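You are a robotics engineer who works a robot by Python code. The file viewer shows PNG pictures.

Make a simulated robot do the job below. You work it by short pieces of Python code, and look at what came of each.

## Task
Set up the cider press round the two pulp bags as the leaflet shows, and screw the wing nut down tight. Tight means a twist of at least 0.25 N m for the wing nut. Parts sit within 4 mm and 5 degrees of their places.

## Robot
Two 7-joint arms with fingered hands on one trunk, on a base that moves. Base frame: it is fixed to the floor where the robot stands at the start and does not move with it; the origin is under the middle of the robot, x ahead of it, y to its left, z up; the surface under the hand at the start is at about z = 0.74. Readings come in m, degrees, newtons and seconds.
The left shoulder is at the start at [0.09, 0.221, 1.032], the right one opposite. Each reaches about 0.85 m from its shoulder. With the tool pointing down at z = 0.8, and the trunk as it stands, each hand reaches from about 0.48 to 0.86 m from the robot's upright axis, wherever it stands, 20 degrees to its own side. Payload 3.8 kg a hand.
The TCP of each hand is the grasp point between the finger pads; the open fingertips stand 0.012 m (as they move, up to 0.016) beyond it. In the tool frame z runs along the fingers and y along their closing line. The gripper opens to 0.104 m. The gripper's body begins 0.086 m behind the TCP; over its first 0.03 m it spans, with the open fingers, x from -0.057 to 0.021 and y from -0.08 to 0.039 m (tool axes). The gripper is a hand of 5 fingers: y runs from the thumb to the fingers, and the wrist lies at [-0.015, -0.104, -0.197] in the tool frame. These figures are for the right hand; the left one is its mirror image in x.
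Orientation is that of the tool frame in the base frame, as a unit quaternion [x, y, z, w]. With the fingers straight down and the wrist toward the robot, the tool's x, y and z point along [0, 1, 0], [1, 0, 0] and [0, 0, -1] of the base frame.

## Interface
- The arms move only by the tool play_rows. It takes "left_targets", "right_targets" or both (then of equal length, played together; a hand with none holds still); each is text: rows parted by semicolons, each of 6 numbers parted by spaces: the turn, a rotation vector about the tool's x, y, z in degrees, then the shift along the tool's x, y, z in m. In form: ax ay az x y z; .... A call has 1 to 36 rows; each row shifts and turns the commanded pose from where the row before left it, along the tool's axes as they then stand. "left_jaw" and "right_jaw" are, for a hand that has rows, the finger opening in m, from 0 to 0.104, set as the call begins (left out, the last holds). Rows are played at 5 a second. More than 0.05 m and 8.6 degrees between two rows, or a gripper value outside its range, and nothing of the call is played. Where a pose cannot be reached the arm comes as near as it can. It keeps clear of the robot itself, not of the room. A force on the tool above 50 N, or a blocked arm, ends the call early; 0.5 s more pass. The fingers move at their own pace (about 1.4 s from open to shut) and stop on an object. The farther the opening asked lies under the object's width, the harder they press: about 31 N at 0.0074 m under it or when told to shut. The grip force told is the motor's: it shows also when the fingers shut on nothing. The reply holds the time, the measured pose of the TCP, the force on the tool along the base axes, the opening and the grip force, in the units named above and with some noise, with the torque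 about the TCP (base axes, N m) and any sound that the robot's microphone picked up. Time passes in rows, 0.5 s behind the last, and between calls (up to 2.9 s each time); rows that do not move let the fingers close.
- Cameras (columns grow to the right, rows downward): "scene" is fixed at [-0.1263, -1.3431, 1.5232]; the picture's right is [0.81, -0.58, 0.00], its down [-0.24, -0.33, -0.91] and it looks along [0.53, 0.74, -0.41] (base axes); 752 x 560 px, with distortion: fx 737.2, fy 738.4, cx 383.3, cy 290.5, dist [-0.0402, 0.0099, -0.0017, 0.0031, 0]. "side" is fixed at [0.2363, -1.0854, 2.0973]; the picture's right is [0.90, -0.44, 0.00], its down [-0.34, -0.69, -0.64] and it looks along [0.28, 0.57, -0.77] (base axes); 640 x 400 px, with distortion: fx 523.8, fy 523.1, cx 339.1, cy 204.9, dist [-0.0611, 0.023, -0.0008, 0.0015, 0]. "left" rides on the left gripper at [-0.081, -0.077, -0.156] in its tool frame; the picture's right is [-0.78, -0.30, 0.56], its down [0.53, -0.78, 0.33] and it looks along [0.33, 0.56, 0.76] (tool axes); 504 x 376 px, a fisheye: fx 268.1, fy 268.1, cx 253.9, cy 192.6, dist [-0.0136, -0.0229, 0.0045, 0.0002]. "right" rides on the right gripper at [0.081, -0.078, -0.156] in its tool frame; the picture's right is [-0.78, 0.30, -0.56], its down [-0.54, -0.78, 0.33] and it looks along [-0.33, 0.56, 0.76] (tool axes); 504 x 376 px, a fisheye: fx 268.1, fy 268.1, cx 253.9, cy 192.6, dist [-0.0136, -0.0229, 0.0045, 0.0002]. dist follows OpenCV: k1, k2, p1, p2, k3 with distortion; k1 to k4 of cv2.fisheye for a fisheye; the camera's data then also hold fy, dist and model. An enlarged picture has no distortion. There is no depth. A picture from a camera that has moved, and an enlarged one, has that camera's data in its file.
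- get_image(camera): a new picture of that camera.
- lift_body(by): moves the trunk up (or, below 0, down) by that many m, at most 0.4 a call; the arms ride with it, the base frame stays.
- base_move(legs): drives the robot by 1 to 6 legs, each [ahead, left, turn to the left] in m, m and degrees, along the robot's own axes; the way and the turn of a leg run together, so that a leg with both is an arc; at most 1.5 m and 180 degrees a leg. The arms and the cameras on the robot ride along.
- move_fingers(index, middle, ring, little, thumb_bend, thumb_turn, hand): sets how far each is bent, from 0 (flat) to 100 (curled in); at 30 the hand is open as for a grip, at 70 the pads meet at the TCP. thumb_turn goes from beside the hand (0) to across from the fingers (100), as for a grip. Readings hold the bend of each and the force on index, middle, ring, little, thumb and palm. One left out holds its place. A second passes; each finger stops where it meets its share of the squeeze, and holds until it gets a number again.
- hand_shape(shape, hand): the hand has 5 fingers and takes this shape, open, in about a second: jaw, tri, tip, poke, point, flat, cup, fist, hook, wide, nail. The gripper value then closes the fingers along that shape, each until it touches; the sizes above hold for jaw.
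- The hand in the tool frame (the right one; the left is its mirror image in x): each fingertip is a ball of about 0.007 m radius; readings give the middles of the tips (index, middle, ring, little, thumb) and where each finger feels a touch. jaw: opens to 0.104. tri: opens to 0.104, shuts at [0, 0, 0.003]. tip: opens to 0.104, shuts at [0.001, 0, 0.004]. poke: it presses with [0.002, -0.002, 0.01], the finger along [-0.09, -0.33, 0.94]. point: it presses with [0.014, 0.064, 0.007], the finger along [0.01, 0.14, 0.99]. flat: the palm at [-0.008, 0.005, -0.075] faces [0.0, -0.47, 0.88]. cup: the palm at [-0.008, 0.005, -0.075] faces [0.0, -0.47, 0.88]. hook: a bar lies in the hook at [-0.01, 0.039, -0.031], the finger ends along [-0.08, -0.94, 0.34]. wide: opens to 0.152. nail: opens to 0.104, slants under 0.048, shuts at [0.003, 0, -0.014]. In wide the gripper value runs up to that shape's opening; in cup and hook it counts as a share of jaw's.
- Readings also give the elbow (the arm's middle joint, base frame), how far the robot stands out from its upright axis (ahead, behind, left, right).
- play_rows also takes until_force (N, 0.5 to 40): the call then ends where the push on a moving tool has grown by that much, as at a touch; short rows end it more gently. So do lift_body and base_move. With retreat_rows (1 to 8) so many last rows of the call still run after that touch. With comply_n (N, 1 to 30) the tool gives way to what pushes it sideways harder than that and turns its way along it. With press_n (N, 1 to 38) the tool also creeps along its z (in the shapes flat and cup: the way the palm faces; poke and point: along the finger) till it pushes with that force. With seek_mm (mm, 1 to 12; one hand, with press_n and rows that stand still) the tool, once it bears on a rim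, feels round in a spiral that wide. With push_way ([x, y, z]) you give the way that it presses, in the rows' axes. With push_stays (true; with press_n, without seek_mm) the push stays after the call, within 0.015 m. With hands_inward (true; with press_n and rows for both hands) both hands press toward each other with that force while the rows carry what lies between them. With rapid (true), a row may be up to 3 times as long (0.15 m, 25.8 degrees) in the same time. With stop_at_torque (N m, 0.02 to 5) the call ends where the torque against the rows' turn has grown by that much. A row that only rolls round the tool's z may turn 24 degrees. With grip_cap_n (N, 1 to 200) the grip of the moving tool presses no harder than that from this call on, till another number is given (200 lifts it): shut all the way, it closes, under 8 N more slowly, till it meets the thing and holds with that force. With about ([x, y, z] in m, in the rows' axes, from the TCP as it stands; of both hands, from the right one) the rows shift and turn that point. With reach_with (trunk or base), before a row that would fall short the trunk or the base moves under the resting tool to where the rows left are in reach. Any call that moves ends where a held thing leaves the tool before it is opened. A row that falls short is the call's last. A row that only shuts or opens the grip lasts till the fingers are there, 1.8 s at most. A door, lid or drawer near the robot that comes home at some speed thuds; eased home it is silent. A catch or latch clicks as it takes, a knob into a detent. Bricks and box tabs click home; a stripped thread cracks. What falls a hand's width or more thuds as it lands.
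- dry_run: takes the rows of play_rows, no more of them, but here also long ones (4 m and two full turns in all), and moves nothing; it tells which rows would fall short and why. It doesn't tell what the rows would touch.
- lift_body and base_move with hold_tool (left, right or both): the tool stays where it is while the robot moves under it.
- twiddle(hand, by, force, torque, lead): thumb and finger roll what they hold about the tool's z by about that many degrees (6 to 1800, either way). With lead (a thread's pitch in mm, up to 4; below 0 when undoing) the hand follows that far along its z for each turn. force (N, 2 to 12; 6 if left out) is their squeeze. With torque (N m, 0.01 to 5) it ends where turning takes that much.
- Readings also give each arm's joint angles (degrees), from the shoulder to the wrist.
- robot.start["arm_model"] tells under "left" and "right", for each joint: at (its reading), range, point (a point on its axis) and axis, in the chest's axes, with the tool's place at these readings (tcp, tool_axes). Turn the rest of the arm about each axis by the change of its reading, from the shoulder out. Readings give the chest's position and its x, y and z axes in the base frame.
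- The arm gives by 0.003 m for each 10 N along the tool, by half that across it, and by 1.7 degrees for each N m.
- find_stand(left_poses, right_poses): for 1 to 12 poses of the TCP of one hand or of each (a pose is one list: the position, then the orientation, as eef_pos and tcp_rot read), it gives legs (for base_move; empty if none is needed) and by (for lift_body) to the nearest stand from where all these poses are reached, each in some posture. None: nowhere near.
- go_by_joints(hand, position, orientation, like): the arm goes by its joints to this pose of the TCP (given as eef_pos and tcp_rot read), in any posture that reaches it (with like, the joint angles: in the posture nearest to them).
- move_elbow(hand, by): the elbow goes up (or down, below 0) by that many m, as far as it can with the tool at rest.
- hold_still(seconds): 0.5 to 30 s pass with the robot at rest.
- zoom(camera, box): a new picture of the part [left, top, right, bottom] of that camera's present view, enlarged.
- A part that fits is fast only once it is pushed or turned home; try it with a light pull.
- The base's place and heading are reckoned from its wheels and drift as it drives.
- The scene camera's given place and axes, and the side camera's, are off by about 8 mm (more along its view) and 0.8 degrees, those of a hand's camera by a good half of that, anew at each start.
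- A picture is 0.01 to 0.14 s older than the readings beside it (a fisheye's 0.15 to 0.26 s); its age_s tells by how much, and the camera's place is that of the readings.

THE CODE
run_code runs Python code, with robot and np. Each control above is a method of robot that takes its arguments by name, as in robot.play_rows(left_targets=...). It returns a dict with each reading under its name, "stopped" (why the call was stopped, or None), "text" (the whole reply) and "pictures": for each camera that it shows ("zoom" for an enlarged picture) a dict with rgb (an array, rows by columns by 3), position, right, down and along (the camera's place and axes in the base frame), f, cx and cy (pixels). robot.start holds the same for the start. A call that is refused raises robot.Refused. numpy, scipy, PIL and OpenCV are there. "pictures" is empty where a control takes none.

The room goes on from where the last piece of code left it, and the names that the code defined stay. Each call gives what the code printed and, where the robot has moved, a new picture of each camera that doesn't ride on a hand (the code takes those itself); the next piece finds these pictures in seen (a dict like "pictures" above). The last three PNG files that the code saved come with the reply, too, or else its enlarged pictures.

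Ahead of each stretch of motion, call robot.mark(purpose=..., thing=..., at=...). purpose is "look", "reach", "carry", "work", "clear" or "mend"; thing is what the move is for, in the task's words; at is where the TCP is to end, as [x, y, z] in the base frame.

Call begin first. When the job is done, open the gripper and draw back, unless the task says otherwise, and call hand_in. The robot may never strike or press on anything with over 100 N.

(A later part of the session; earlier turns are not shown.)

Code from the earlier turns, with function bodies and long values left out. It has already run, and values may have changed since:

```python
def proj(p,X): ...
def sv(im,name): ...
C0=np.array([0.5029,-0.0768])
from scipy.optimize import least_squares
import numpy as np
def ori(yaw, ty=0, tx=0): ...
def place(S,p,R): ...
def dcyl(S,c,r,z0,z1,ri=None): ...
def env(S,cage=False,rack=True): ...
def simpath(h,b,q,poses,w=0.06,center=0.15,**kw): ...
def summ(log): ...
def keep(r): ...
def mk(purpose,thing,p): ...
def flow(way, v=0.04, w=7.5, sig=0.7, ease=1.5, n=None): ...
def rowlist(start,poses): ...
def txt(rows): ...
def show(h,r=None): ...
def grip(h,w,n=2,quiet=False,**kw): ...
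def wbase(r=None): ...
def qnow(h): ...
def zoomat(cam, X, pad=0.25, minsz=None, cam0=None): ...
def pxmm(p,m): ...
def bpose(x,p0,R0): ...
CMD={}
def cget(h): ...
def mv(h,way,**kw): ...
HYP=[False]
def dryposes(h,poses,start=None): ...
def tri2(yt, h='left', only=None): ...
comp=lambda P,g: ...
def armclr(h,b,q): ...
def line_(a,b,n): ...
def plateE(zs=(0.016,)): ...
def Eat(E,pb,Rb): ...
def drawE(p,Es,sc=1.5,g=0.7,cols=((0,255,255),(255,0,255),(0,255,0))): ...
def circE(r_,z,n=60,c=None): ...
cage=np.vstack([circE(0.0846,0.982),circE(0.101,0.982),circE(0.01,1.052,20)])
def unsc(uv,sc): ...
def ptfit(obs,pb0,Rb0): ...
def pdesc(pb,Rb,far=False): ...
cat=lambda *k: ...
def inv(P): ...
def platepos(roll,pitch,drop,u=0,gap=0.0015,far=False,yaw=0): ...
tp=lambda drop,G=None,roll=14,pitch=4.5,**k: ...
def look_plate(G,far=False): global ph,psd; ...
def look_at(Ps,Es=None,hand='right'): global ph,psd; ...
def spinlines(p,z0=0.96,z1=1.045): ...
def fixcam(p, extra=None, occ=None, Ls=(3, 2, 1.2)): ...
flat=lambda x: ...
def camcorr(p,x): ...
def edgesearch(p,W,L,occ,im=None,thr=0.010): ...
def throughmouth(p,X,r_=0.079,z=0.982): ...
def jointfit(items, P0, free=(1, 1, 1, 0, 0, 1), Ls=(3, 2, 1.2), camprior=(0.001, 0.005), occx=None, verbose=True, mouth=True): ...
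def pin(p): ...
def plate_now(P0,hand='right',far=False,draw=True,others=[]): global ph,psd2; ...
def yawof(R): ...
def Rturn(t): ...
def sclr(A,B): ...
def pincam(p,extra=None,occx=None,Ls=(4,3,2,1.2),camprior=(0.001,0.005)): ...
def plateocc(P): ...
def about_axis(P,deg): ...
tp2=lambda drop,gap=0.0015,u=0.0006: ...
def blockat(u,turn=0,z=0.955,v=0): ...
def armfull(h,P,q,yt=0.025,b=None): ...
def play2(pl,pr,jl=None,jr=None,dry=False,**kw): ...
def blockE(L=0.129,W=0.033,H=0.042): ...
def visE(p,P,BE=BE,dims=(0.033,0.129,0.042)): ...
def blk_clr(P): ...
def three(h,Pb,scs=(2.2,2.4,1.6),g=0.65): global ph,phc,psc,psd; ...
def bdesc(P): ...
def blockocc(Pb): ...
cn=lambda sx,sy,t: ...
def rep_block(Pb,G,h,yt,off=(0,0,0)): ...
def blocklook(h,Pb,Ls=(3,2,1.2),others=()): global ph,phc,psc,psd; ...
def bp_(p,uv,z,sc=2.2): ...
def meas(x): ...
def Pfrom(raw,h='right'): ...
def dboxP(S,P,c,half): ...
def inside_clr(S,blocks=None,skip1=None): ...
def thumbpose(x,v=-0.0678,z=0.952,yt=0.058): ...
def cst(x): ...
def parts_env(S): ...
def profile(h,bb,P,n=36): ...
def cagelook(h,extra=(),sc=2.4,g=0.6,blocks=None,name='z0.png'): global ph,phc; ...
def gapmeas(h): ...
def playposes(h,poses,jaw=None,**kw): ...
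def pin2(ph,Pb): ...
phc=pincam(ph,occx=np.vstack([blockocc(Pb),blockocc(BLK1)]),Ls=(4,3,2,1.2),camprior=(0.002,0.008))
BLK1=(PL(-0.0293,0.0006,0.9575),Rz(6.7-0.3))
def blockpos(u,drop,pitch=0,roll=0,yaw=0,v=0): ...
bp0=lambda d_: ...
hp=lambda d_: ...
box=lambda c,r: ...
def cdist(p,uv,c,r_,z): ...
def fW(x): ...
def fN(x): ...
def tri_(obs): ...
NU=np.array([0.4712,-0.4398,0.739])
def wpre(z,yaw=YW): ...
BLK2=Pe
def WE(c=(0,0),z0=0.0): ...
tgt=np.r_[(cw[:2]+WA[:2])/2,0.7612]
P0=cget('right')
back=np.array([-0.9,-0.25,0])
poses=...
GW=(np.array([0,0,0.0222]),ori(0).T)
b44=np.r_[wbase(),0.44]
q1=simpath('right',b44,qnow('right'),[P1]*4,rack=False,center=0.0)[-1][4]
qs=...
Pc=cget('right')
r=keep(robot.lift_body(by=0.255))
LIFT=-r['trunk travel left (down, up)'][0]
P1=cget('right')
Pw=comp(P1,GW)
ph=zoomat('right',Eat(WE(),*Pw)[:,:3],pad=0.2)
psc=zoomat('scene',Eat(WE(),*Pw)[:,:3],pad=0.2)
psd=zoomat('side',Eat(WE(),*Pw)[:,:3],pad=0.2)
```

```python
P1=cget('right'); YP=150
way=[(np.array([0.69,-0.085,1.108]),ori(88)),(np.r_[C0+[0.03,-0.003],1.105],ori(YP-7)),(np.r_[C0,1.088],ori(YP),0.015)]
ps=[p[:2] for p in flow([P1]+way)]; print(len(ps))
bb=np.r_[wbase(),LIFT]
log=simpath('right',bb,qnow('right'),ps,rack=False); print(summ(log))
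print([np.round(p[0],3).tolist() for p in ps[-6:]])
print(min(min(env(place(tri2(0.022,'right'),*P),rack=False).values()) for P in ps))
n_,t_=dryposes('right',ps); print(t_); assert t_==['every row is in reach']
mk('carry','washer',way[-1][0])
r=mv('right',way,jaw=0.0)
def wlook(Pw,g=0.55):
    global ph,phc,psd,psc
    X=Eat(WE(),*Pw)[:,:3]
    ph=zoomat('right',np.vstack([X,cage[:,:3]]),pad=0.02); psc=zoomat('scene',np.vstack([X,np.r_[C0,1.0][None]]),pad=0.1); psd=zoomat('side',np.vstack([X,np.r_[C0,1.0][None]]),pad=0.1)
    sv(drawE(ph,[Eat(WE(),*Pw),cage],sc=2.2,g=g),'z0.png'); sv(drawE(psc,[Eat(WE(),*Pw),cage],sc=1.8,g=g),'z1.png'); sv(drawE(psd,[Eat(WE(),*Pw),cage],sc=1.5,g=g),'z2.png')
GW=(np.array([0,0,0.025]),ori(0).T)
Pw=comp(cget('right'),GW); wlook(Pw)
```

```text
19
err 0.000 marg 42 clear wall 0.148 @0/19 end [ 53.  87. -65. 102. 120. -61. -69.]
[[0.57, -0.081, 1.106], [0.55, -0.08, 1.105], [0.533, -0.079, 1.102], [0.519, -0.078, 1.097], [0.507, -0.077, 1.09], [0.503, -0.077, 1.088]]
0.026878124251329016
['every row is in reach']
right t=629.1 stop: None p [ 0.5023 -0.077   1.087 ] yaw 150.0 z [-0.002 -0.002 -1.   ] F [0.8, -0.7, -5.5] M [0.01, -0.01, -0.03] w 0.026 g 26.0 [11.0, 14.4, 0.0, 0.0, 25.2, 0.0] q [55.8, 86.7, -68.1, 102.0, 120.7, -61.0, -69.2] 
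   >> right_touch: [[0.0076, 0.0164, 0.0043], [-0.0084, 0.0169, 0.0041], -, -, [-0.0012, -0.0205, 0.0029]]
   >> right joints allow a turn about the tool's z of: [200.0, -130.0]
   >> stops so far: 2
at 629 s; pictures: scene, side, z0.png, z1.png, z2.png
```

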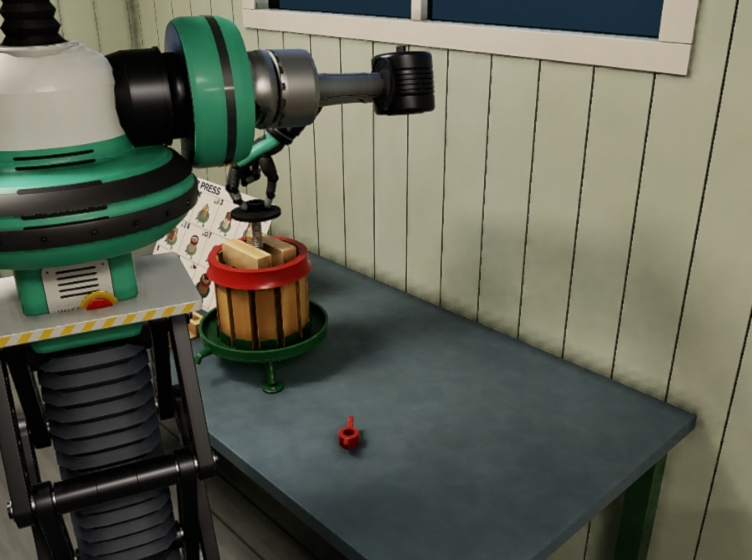

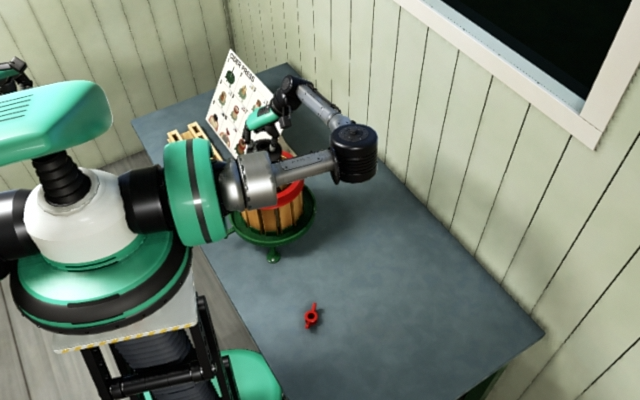

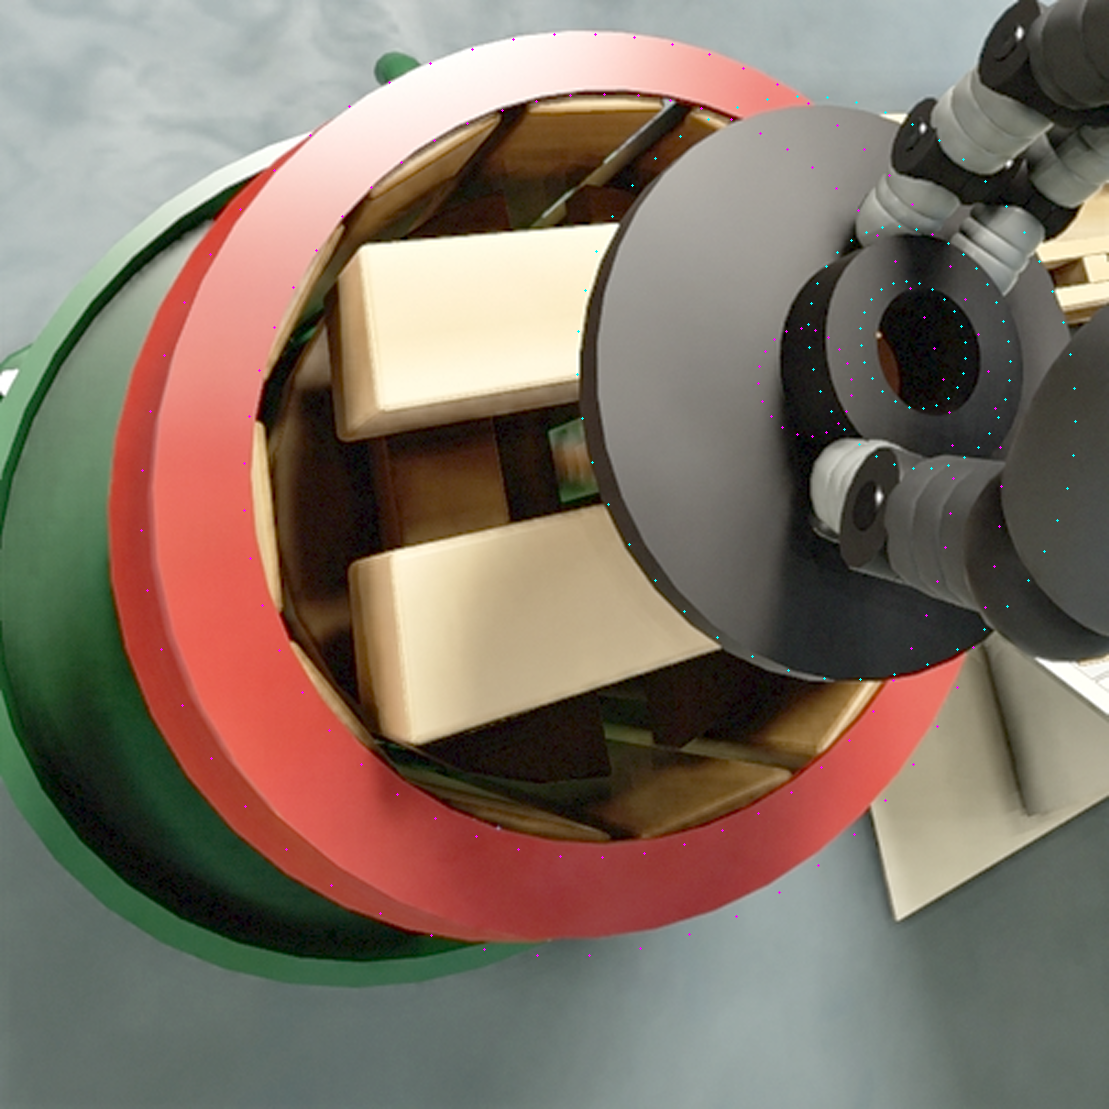

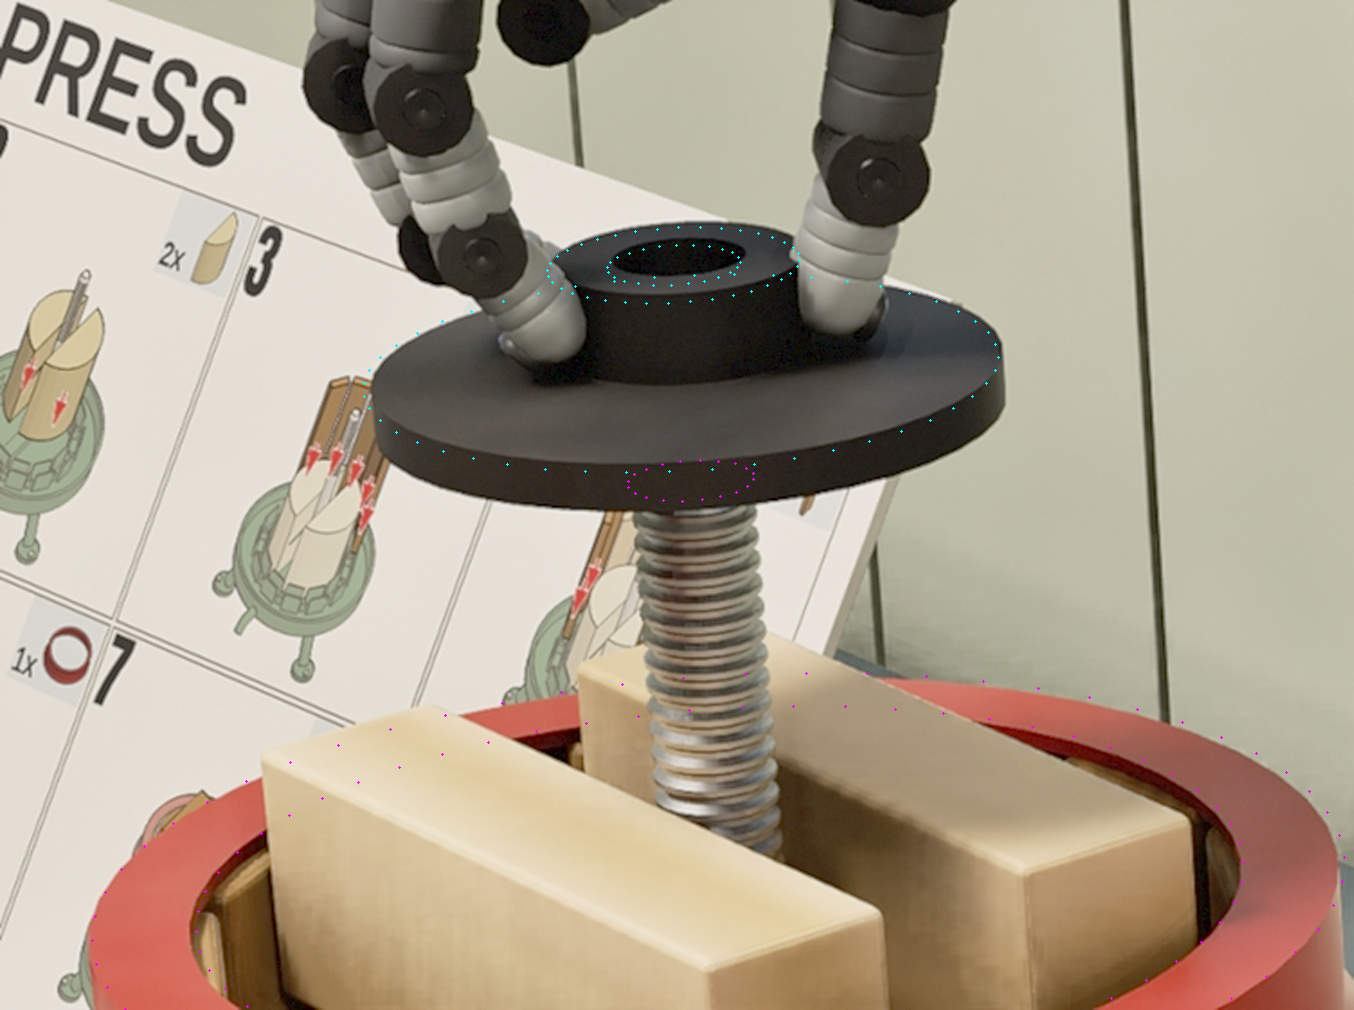

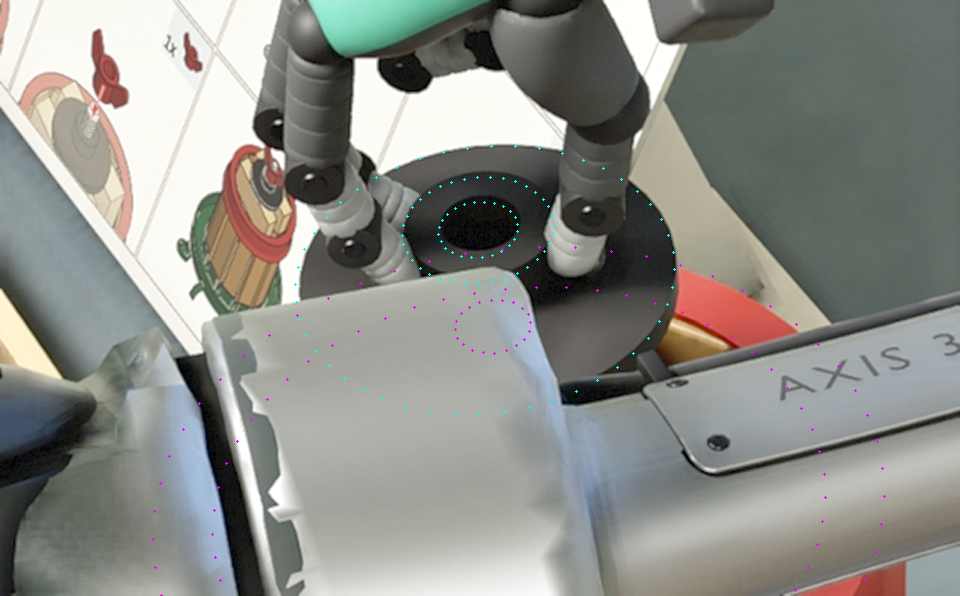

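```python
def discocc(Pw,R_=0.05):
    pts=[(0,0,0.012,0.02)]+[(r_*np.cos(a),r_*np.sin(a),0.004,0.011) for r_ in (0.025,0.042) for a in np.arange(0,6.28,0.3)]
    pts=np.array(pts); return np.c_[pts[:,:3]@Pw[1].T+Pw[0],pts[:,3]]
def cdistP(p,uv,P,r_,z):
    X=circE(r_,z,720,(0,0))[:,:3]@P[1].T+P[0]; U=proj(p,X); d=np.linalg.norm(U-uv,axis=1); i=int(np.argmin(d)); t=U[(i+1)%720]-U[i-1]; t/=np.linalg.norm(t)
    e=uv-U[i]; return (t[0]*e[1]-t[1]*e[0])/pxmm(p,X[i])
phc=pincam(ph,occx=discocc(Pw),Ls=(6,4,3,2,1.2),camprior=(0.003,0.008))
pscc=pincam(psc,occx=np.vstack([discocc(Pw),blockocc(BLK1),blockocc(BLK2)]),Ls=(3,2,1.2))
Wobs=[(pscc,1.8,'dt',[(372,388),(1003,350),(660,463),(430,332),(940,296),(480,449),(900,422)]),(pscc,1.8,'db',[(660,512),(480,497),(900,470)]),(pscc,1.8,'ht',[(680,221),(676,294),(600,231),(760,277)]),(pscc,1.8,'bo',[(612,260),(745,253),(678,238),(678,276)]),
      (psd,1.5,'dt',[(500,145),(677,265),(300,280),(640,193)]),(psd,1.5,'bo',[(441,226),(519,222),(480,196),(480,251)]),(psd,1.5,'ht',[(480,171),(404,228)]),
      (phc,2.2,'dt',[(830,105),(720,130),(594,400),(870,681),(960,654),(680,600)]),(phc,2.2,'db',[(580,400),(610,520)]),(phc,2.2,'ht',[(826,335),(915,234),(1023,360)]),(phc,2.2,'bo',[(876,345),(980,358),(922,289),(934,415)])]
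def fW(x,Wobs=Wobs,P0=Pw):
    P=bpose(np.r_[x[:5],0],P0[0],np.eye(3)); m={'dt':(x[5],x[6]),'db':(x[5],0),'ht':(x[7],x[8]),'bo':(x[9],x[8])}
    return np.array([cdistP(p,unsc(uv,sc),P,*m[k]) for p,sc,k,uvs in Wobs for uv in uvs])
s_=least_squares(fW,[0,0,0,0,0,0.0495,0.008,0.0195,0.0255,0.0104],x_scale=[1e-3]*3+[1e-2]*2+[1e-3]*5); print(np.round(s_.x[5:],4),np.round(s_.fun,1)); WD=s_.x[5:]
Pe=bpose(np.r_[s_.x[:5],0],Pw[0],np.eye(3)); print('bottom centre off axis mm',np.round((Pe[0]-np.r_[C0,1.052])*1e3,2),'axis tilt deg',np.round(np.degrees(Pe[1][:2,2]),2))
def WE(c=(0,0),z0=0.0): return np.vstack([circE(WD[0],z0+WD[1],48,c),circE(WD[2],z0+WD[3],36,c),circE(WD[4],z0+WD[3],24,c)])
sv(drawE(phc,[Eat(WE(),*Pe),pin(phc)],sc=2.2,g=0.55),'z0.png'); sv(drawE(pscc,[Eat(WE(),*Pe),pin(pscc)],sc=1.8,g=0.55),'z1.png')
```

```text
pin 89 [ 1.05 -1.5   2.47 -0.04 -0.19 -0.03] med 0.09
pin 45 [-0.03 -0.05  0.02 -0.   -0.07  0.  ] med 0.08
[0.0498 0.0076 0.02   0.0259 0.0105] [-0.2  0.2  0.1  0.3  0.8 -0.4 -0.2  0.4 -0.1 -0.2  0.2  0.2  0.6 -0.3 -0.1  0.1  0.1  0.1 -0.5 -0.5  0.5 -1.8  0.5 -0.8 -0.8  1.  -0.7  0.6 -0.1 -0.6  0.5
  0.6  0.7  0.9 -0.3  0.1 -0.4 -0.5  0.6 -0.2  0.5 -0.6  0.5]
bottom centre off axis mm [ 2.12  1.05 11.23] axis tilt deg [0.08 1.44]
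at 629 s; pictures: z0.png, z1.png
```

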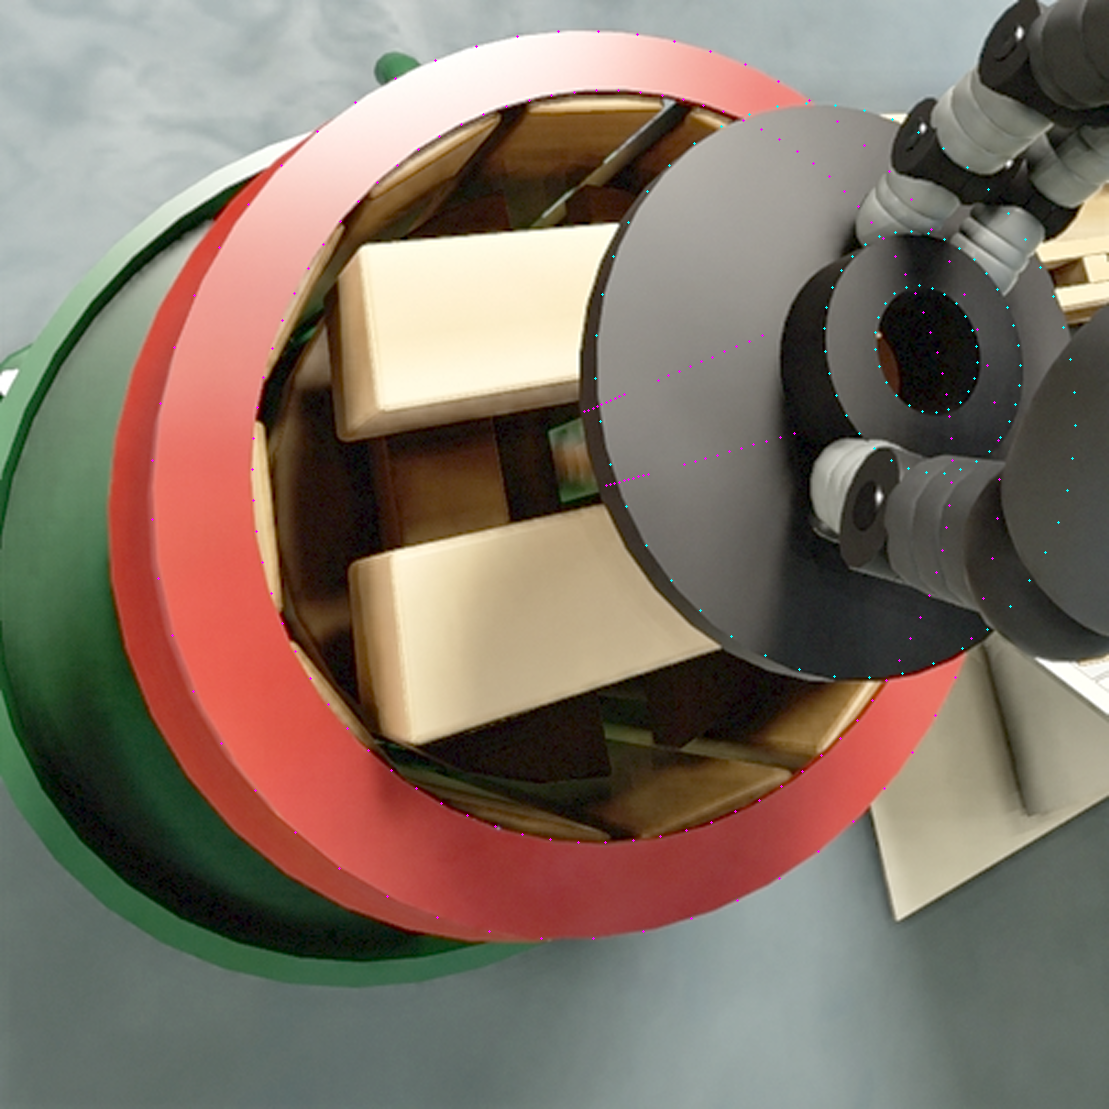

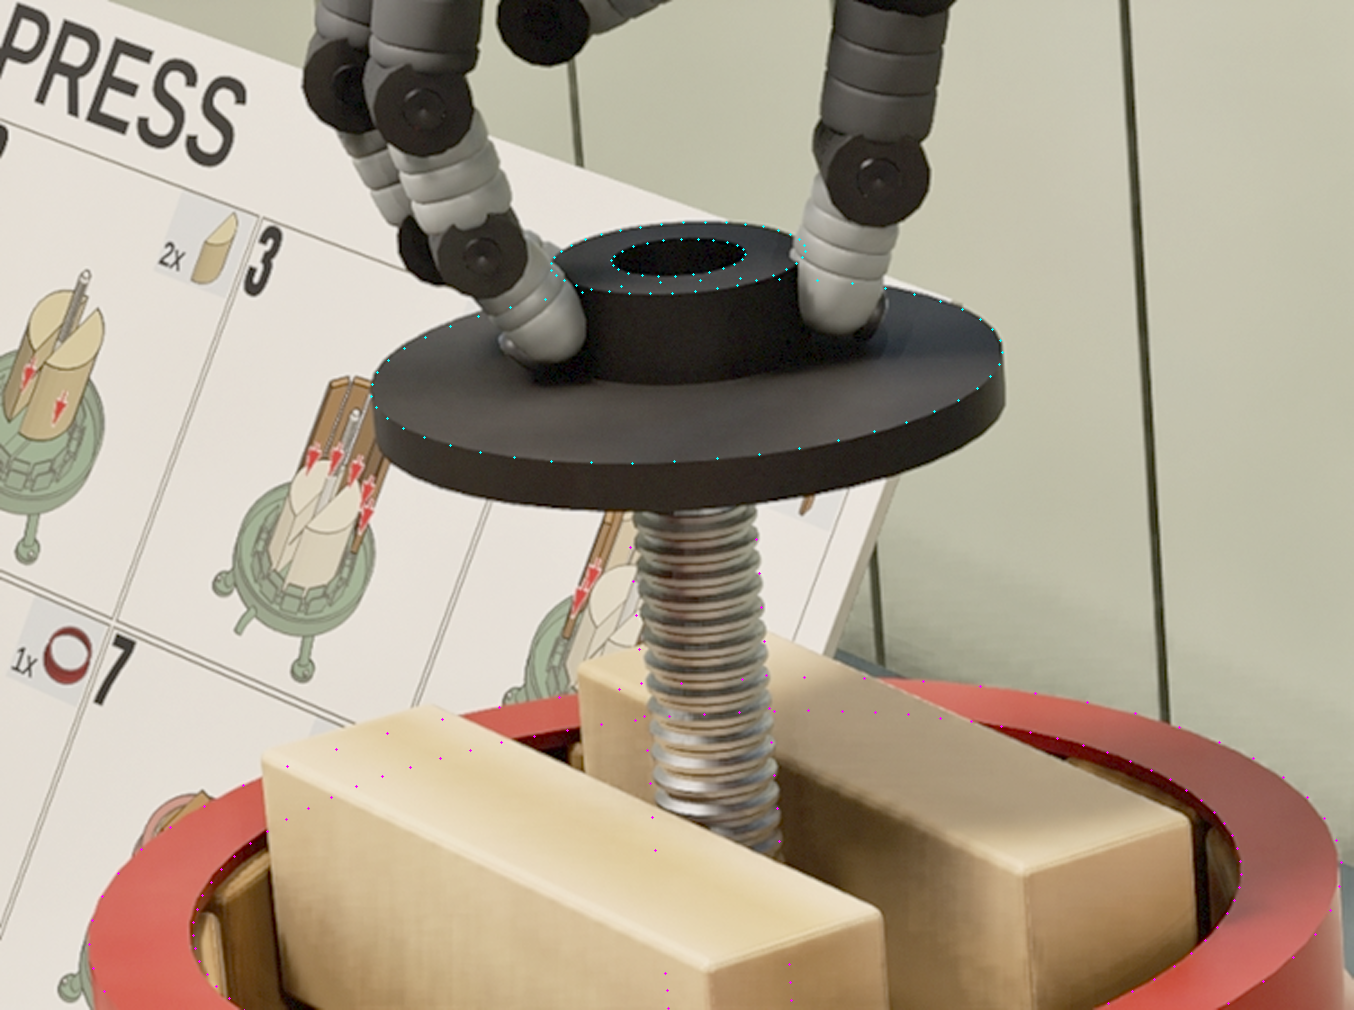

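```python
GW=comp(inv(cget('right')),Pe); print(np.round(GW[0],4))
CS=C0+np.array([0.0003,-0.0001])
wp=lambda z: comp((np.r_[CS,z],np.eye(3)),inv(GW))
poses=[wp(z) for z in (1.061,1.0575,1.054,1.051,1.048,1.044,1.039,1.029,1.019,1.009,1.004,1.001,0.998,0.996)]
print(dryposes('right',poses))
print({k:round(v*1e3,1) for k,v in inside_clr(place(tri2(0.023,'right'),*poses[-1]),[BLK1,BLK2]).items()})
mk('carry','washer',poses[-2][0])
r=playposes('right',poses,0.0,until_force=5)
Pw=comp(cget('right'),GW); print(np.round(Pw[0]-np.r_[C0,0],4)); wlook(Pw)
```

```text
[-0.002  -0.0013  0.0248]
(14, ['every row is in reach'])
{'spin': 5.9, 'stave': 57.0, 'hoop': 56.6, 'blk0': np.float64(9.3), 'blk1': np.float64(9.5), 'bat2': np.float64(54.2), 'bat1': np.float64(55.3), 'top': np.float64(74.3)}
right t=633.1 stop: stopped in row 14 (right hand): the force on the tool changed by as much as was asked; the commanded pose now lies on the row's line, as far along as the tool got p [ 0.5015 -0.0789  1.0238] yaw 149.9 z [ 0.002  0.02  -1.   ] F [-0.2, -0.1, -3.8] M [-0.02, 0.0, 0.04] w 0.0262 g 26.0 [11.5, 14.8, 0.0, 0.0, 25.6, 0.0] q [50.0, 84.0, -71.2, 99.2, 120.9, -52.8, -75.8] 
   >> right_touch: [[0.0084, 0.0156, 0.0046], [-0.0096, 0.0176, 0.0034], -, -, [-0.0012, -0.0208, 0.0032]]
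   >> right joints allow a turn about the tool's z of: [30.0, -130.0]
   >> stops so far: 2
   >> stopped in row 14 (right hand): the force on the tool changed by as much as was asked; the commanded pose now lies on the row's line, as far along as the tool got
[ 0.0007 -0.0006  0.9998]
at 633 s; pictures: scene, side, z0.png, z1.png, z2.png
```

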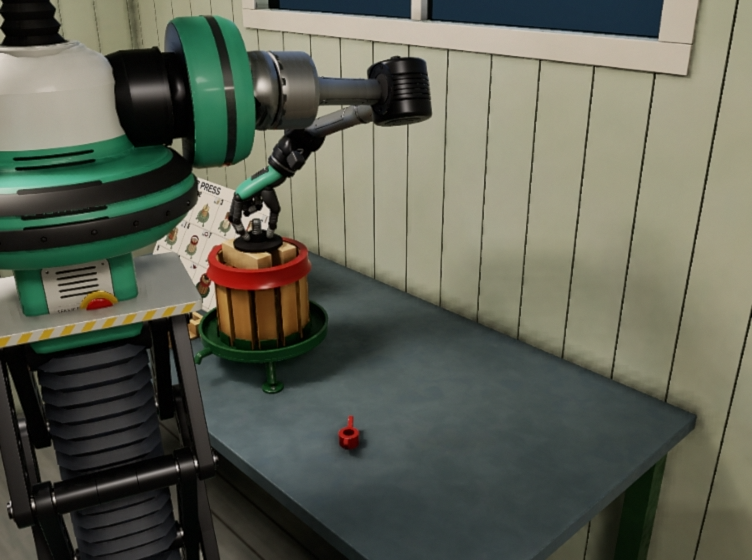

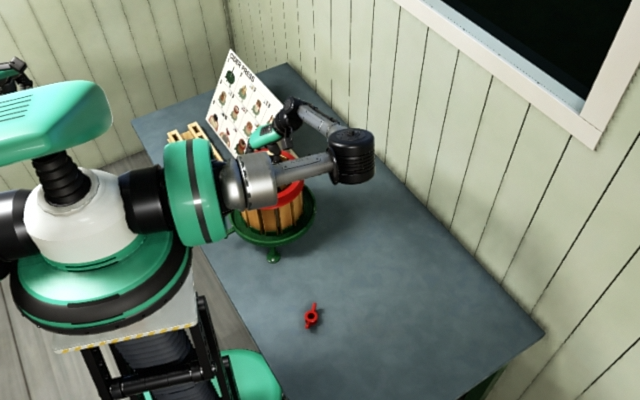

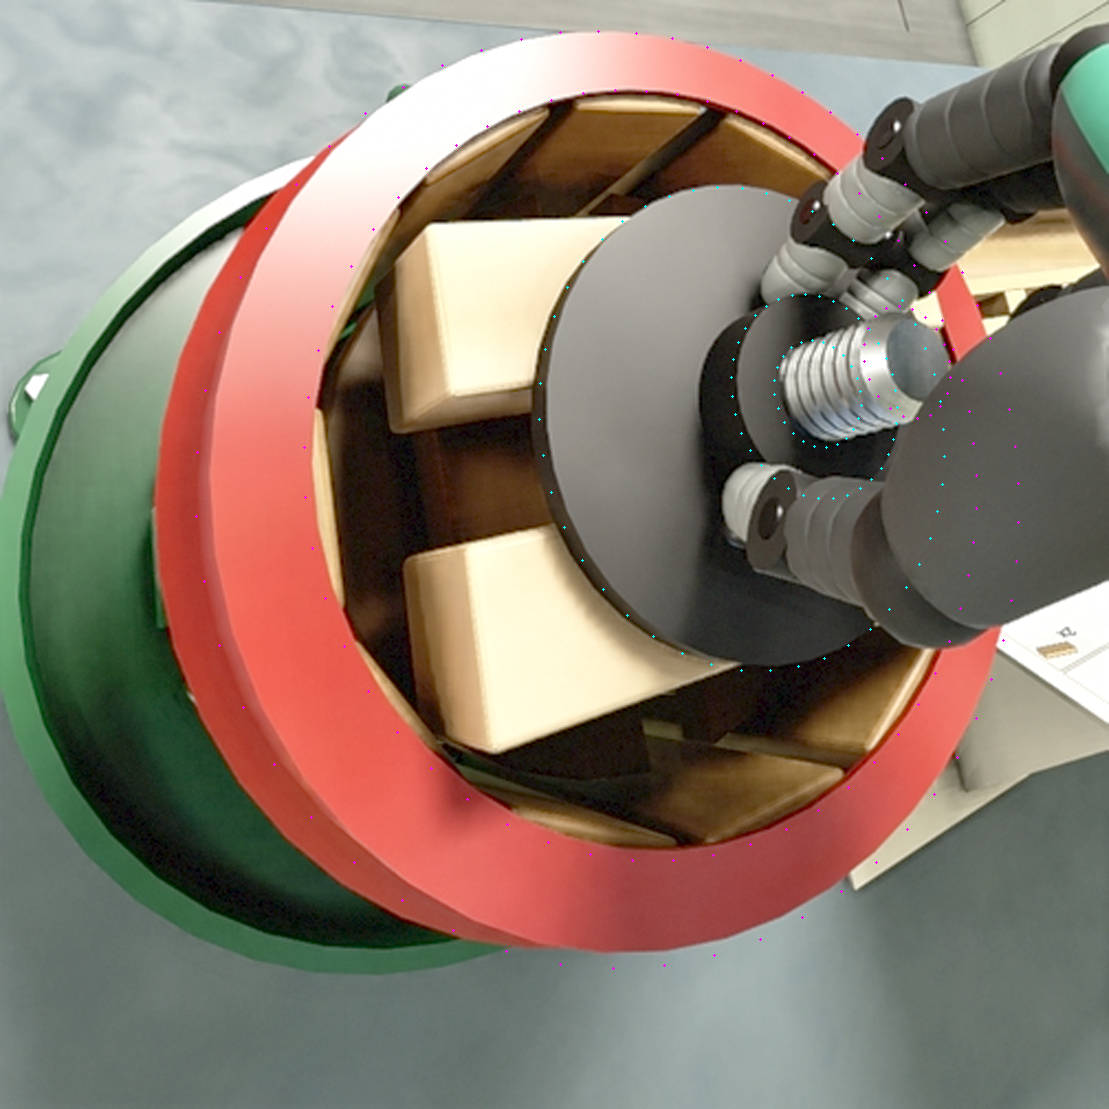

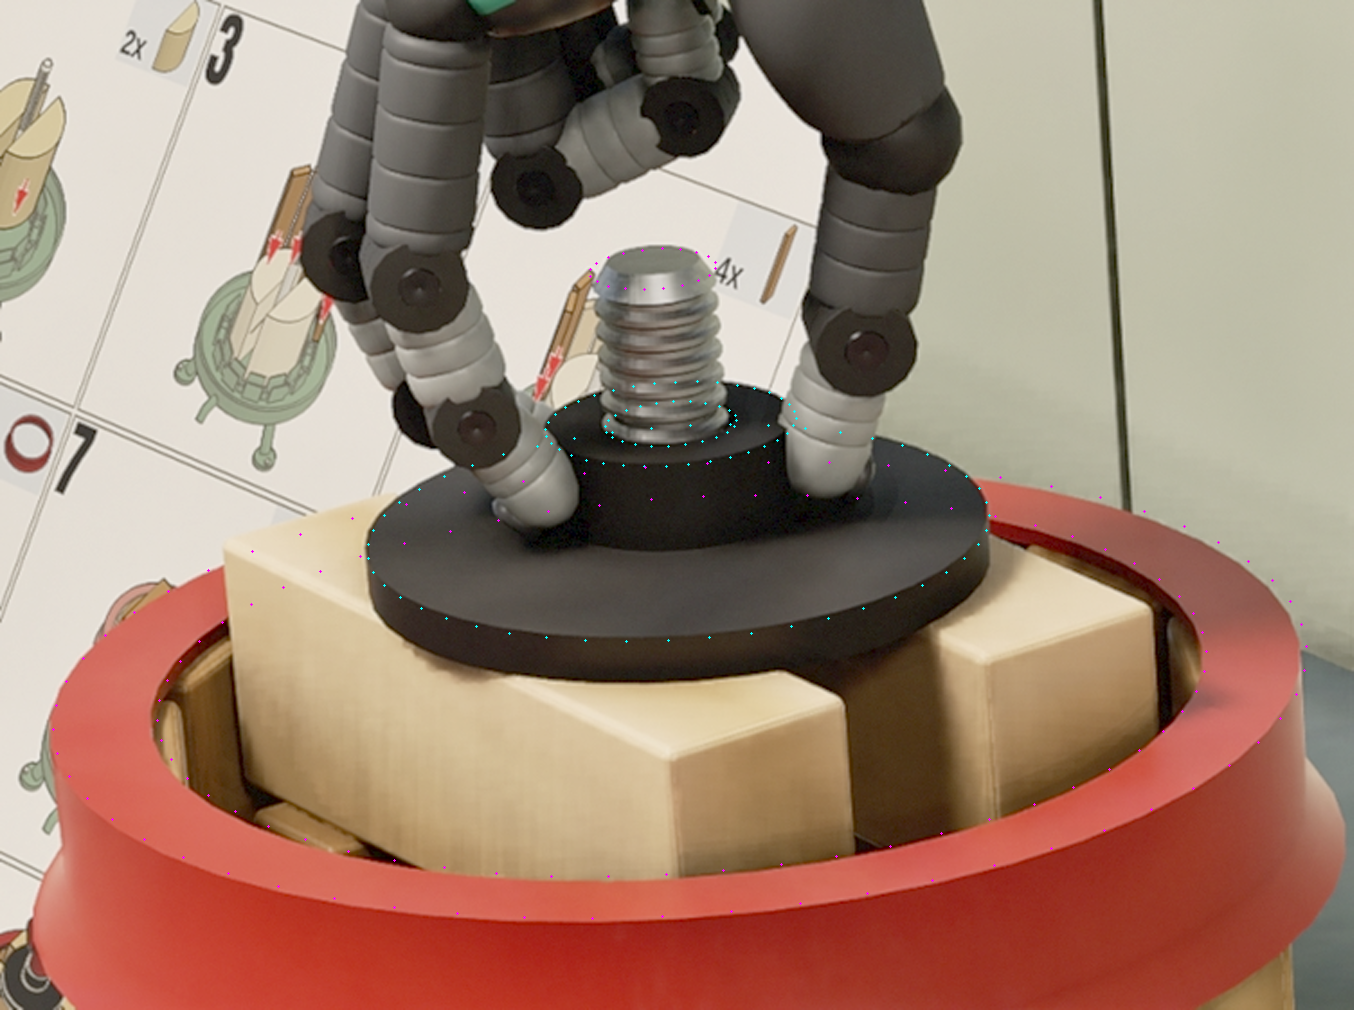

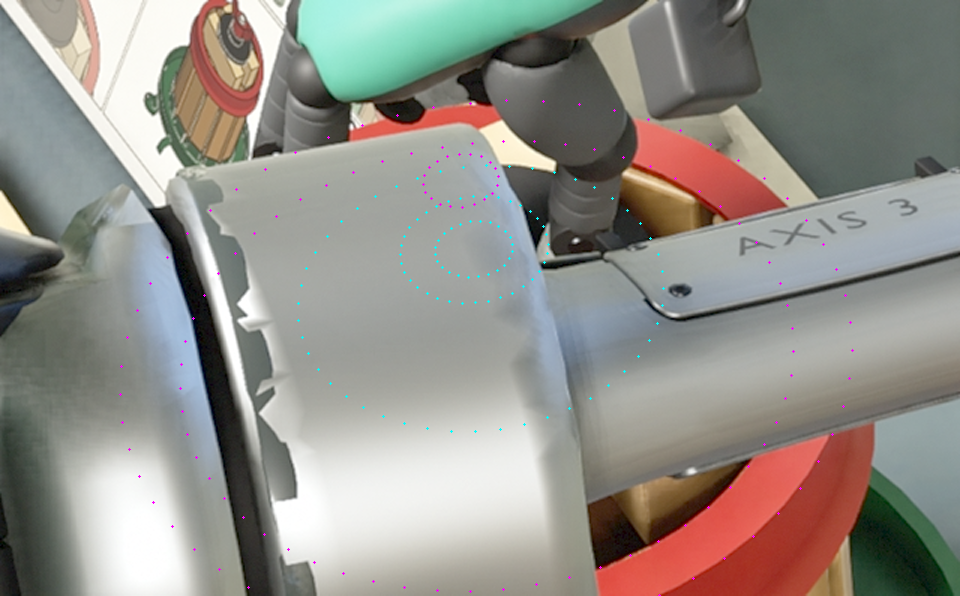

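```python
P0=cget('right'); YN=139.2
npre=lambda z: (np.r_[NU[:2],z],ori(YN))
way=[(P0[0]+[0,0,0.035],P0[1],0.025),(P0[0]+[0,-0.02,0.072],P0[1],0.035),(np.array([0.495,-0.24,1.07]),ori(146),0.045),(np.array([0.475,-0.42,0.89]),ori(140),0.045),npre(0.805)+(0.03,)]
ps=[p[:2] for p in flow([P0]+way)]; print(len(ps))
log=simpath('right',bb,qnow('right'),ps+[npre(0.756)],rack=False); print(summ(log))
for P,l_ in zip(ps,log):
    S=place(tri2(0.037,'right'),*P); D=inside_clr(S,[BLK1,BLK2]); D.pop('top'); D['hub']=dcyl(S,C0,0.02,1.0,1.026).min(); A=armclr('right',bb,l_[4])
    print(np.round(P[0],3),{k:round(v*1e3,1) for k,v in D.items() if v<0.03},A[0],round(A[1],3),round(l_[1]))
print(dryposes('right',ps+[npre(0.78),npre(0.756)]))
```

```text
16
err 0.083 marg 0 clear spindle 0.162 @0/17 end [  66.   94. -147.  104.  164.  -15. -139.]
[ 0.501 -0.079  1.033] {'spin': 18.2, 'blk0': np.float64(21.6), 'blk1': np.float64(21.3), 'hub': np.float64(10.4)} spindle 0.162 43
[ 0.501 -0.082  1.057] {'spin': 18.2, 'hub': np.float64(23.9)} spindle 0.183 42
[ 0.501 -0.097  1.08 ] {'spin': 24.5} spindle 0.207 38
[ 0.5   -0.128  1.089] {} spindle 0.223 32
[ 0.498 -0.17   1.083] {} spindle 0.236 26
[ 0.496 -0.213  1.073] {} spindle 0.253 21
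[ 0.493 -0.251  1.054] {} cage 0.254 18
[ 0.49  -0.284  1.026] {} cage 0.248 17
[ 0.487 -0.316  0.994] {} cage 0.242 18
[ 0.483 -0.347  0.963] {} cage 0.239 21
[ 0.48  -0.379  0.931] {} cage 0.244 20
[ 0.476 -0.407  0.9  ] {} cage 0.253 11
[ 0.474 -0.423  0.87 ] {} cage 0.257 0
[ 0.473 -0.431  0.841] {} cage 0.25 0
[ 0.472 -0.438  0.815] {} cage 0.238 0
[ 0.471 -0.44   0.805] {} cage 0.234 0
(18, ['every row is in reach'])
at 633 s; pictures: scene, side
```

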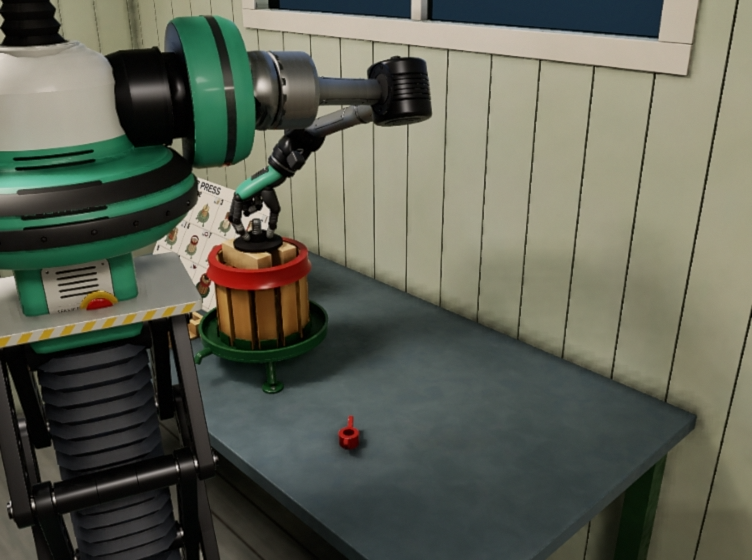

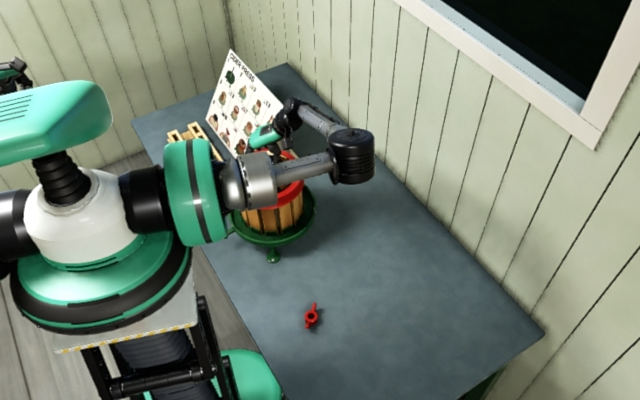

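```python
for z in (0.89,0.756):
    print('z',z)
    for row in profile('right',bb,npre(z),n=36):
        if row[1]>3: print(row)
print(np.round(np.degrees(qnow('right'))))
print(robot.dry_run(right_targets=txt(rowlist(cget('right'),ps+[npre(0.78),npre(0.756)])))['text'])
```

```text
z 0.89
([0.28, -0.65, 1.18], 12, 'cage', 284, [-54, 2, 51, 113, -104, 90, 69])
([0.26, -0.62, 1.16], 18, 'cage', 284, [-47, -3, 56, 113, -110, 97, 66])
([0.25, -0.59, 1.13], 10, 'cage', 283, [-39, -8, 62, 113, -117, 105, 63])
([0.24, -0.55, 1.11], 4, 'cage', 283, [-31, -11, 68, 113, -124, 111, 59])
([0.43, -0.22, 1.2], 8, 'blk', 146, [57, 13, 136, 113, 119, 107, -27])
([0.46, -0.22, 1.23], 8, 'spin', 153, [64, 19, 139, 113, 112, 100, -31])
([0.49, -0.22, 1.26], 5, 'spin', 172, [70, 26, 142, 113, 106, 92, -33])
([0.58, -0.35, 1.38], 7, 'cage', 290, [107, 61, 140, 113, 74, 53, -33])
([0.59, -0.39, 1.4], 15, 'cage', 289, [121, 67, 132, 113, 65, 46, -30])
([0.59, -0.43, 1.41], 28, 'cage', 287, [142, 73, 117, 113, 55, 39, -24])
([0.31, -0.67, 1.21], 5, 'cage', 284, [-61, 8, 47, 113, -98, 82, 70])
([0.28, -0.65, 1.18], 12, 'cage', 284, [-54, 2, 51, 113, 76, -90, -111])
([0.26, -0.62, 1.16], 18, 'cage', 284, [-47, -3, 56, 113, 70, -97, -114])
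([0.25, -0.59, 1.13], 10, 'cage', 283, [-39, -8, 62, 113, 63, -105, -117])
([0.24, -0.55, 1.11], 4, 'cage', 283, [-31, -11, 68, 113, 56, -111, -121])
([0.43, -0.22, 1.2], 8, 'blk', 146, [57, 13, 136, 113, -61, -107, 153])
([0.46, -0.22, 1.23], 8, 'spin', 153, [64, 19, 139, 113, -68, -100, 149])
([0.49, -0.22, 1.26], 5, 'spin', 172, [70, 26, 142, 113, -74, -92, 147])
([0.58, -0.35, 1.38], 7, 'cage', 290, [107, 61, 140, 113, -106, -53, 147])
([0.59, -0.39, 1.4], 15, 'cage', 289, [121, 67, 132, 113, -115, -46, 150])
([0.59, -0.43, 1.41], 16, 'cage', 287, [142, 73, 117, 113, -125, -39, 156])
([0.31, -0.67, 1.21], 5, 'cage', 284, [-61, 8, 47, 113, 82, -82, -110])
([0.59, -0.39, 1.4], 7, 'cage', 289, [-59, 113, -48, 113, 65, 46, -30])
([0.59, -0.43, 1.41], 28, 'cage', 287, [-38, 107, -63, 113, 55, 39, -24])
([0.58, -0.47, 1.41], 31, 'cage', 286, [-8, 105, -87, 113, 41, 33, -15])
([0.57, -0.51, 1.42], 31, 'cage', 283, [24, 107, -113, 113, 24, 29, -2])
([0.56, -0.55, 1.41], 17, 'cage', 282, [47, 111, -130, 113, 4, 27, 14])
([0.54, -0.59, 1.4], 8, 'cage', 281, [62, 117, -139, 113, -18, 28, 31])
([0.51, -0.62, 1.39], 4, 'cage', 282, [73, 124, -143, 113, -36, 32, 46])
([0.59, -0.39, 1.4], 7, 'cage', 289, [-59, 113, -48, 113, -115, -46, 150])
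([0.59, -0.43, 1.41], 16, 'cage', 287, [-38, 107, -63, 113, -125, -39, 156])
([0.58, -0.47, 1.41], 7, 'cage', 286, [-8, 105, -87, 113, -139, -33, 165])
([0.51, -0.62, 1.39], 4, 'cage', 281, [73, 124, -143, 113, 144, -32, -134])
z 0.756
([0.34, -0.62, 1.16], 18, 'cage', 262, [-48, 13, 34, 85, -100, 70, 57])
([0.32, -0.61, 1.14], 23, 'cage', 261, [-43, 8, 40, 85, -107, 77, 55])
([0.3, -0.59, 1.13], 26, 'cage', 261, [-38, 3, 47, 85, -115, 82, 53])
([0.28, -0.56, 1.11], 21, 'cage', 261, [-33, -2, 54, 85, -122, 88, 50])
([0.27, -0.54, 1.1], 17, 'cage', 261, [-27, -6, 61, 85, -130, 93, 46])
([0.26, -0.51, 1.09], 14, 'cage', 261, [-20, -9, 69, 85, -138, 98, 42])
([0.26, -0.47, 1.08], 12, 'cage', 261, [-13, -11, 77, 85, -147, 102, 36])
([0.26, -0.44, 1.08], 8, 'cage', 261, [-6, -12, 86, 85, -156, 105, 31])
([0.34, -0.31, 1.1], 8, 'cage', 139, [28, -2, 126, 85, 156, 105, -2])
([0.36, -0.29, 1.11], 13, 'cage', 131, [33, 3, 133, 85, 147, 102, -8])
([0.39, -0.28, 1.13], 7, 'cage', 131, [38, 8, 140, 85, 139, 98, -13])
([0.58, -0.44, 1.28], 7, 'cage', 271, [38, 74, -140, 85, 57, 40, -21])
([0.57, -0.47, 1.28], 37, 'cage', 269, [14, 78, -110, 85, 44, 35, -14])
([0.57, -0.5, 1.28], 45, 'cage', 267, [-21, 78, -69, 85, 28, 31, -5])
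([0.55, -0.53, 1.28], 22, 'cage', 264, [-44, 74, -39, 85, 10, 29, 7])
([0.54, -0.56, 1.28], 11, 'cage', 262, [-55, 68, -21, 85, -9, 29, 20])
([0.52, -0.58, 1.27], 6, 'cage', 261, [-60, 61, -10, 85, -27, 31, 32])
([0.5, -0.6, 1.26], 5, 'cage', 261, [-61, 54, -2, 85, -43, 35, 42])
([0.47, -0.62, 1.25], 5, 'cage', 261, [-61, 47, 5, 85, -56, 40, 49])
([0.45, -0.63, 1.23], 7, 'cage', 261, [-59, 39, 11, 85, -67, 45, 53])
([0.42, -0.64, 1.21], 9, 'cage', 261, [-57, 33, 17, 85, -77, 51, 56])
([0.39, -0.64, 1.2], 11, 'cage', 262, [-55, 26, 22, 85, -85, 58, 57])
([0.36, -0.63, 1.18], 15, 'cage', 262, [-51, 19, 28, 85, -93, 64, 58])
([0.34, -0.62, 1.16], 18, 'cage', 261, [-48, 13, 34, 85, 80, -70, -123])
([0.32, -0.61, 1.14], 23, 'cage', 261, [-43, 8, 40, 85, 73, -77, -125])
([0.3, -0.59, 1.13], 26, 'cage', 261, [-38, 3, 47, 85, 65, -82, -127])
([0.28, -0.56, 1.11], 21, 'cage', 261, [-33, -2, 54, 85, 58, -88, -130])
([0.27, -0.54, 1.1], 17, 'cage', 261, [-27, -6, 61, 85, 50, -93, -134])
([0.26, -0.51, 1.09], 14, 'cage', 261, [-20, -9, 69, 85, 42, -98, -138])
([0.26, -0.47, 1.08], 12, 'cage', 261, [-13, -11, 77, 85, 33, -102, -144])
([0.26, -0.44, 1.08], 10, 'cage', 261, [-6, -12, 86, 85, 24, -105, -149])
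([0.27, -0.41, 1.08], 8, 'cage', 233, [1, -12, 94, 85, 15, -107, -156])
([0.28, -0.38, 1.08], 7, 'cage', 205, [8, -11, 103, 85, 5, -108, -162])
([0.39, -0.28, 1.13], 5, 'cage', 131, [38, 8, 140, 85, -41, -98, 167])
([0.58, -0.44, 1.28], 7, 'cage', 271, [38, 74, -140, 85, -123, -40, 159])
([0.57, -0.47, 1.28], 6, 'cage', 269, [14, 78, -110, 85, -136, -35, 166])
([0.52, -0.58, 1.27], 6, 'cage', 261, [-60, 61, -10, 85, 153, -31, -148])
([0.5, -0.6, 1.26], 5, 'cage', 261, [-61, 54, -2, 85, 137, -35, -138])
([0.47, -0.62, 1.25], 5, 'cage', 261, [-61, 47, 5, 85, 124, -40, -131])
([0.45, -0.63, 1.23], 7, 'cage', 261, [-59, 39, 11, 85, 113, -45, -127])
([0.42, -0.64, 1.21], 9, 'cage', 261, [-57, 33, 17, 85, 103, -51, -124])
([0.39, -0.64, 1.2], 11, 'cage', 261, [-55, 26, 22, 85, 95, -58, -123])
([0.36, -0.63, 1.18], 15, 'cage', 261, [-51, 19, 28, 85, 87, -64, -122])
([0.57, -0.5, 1.28], 11, 'cage', 267, [159, 102, 111, 85, 28, 31, -5])
([0.55, -0.53, 1.28], 6, 'cage', 264, [136, 106, 141, 85, 10, 29, 7])
[ 50.  84. -71.  99. 121. -53. -76.]
every row is in reach
right fingertips at the last pose, as now bent (base frame): [[0.45, -0.432, 0.753], [0.461, -0.416, 0.753], [0.49, -0.421, 0.822], [0.499, -0.413, 0.827], [0.49, -0.454, 0.754]]
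at 633 s; pictures: scene, side
```

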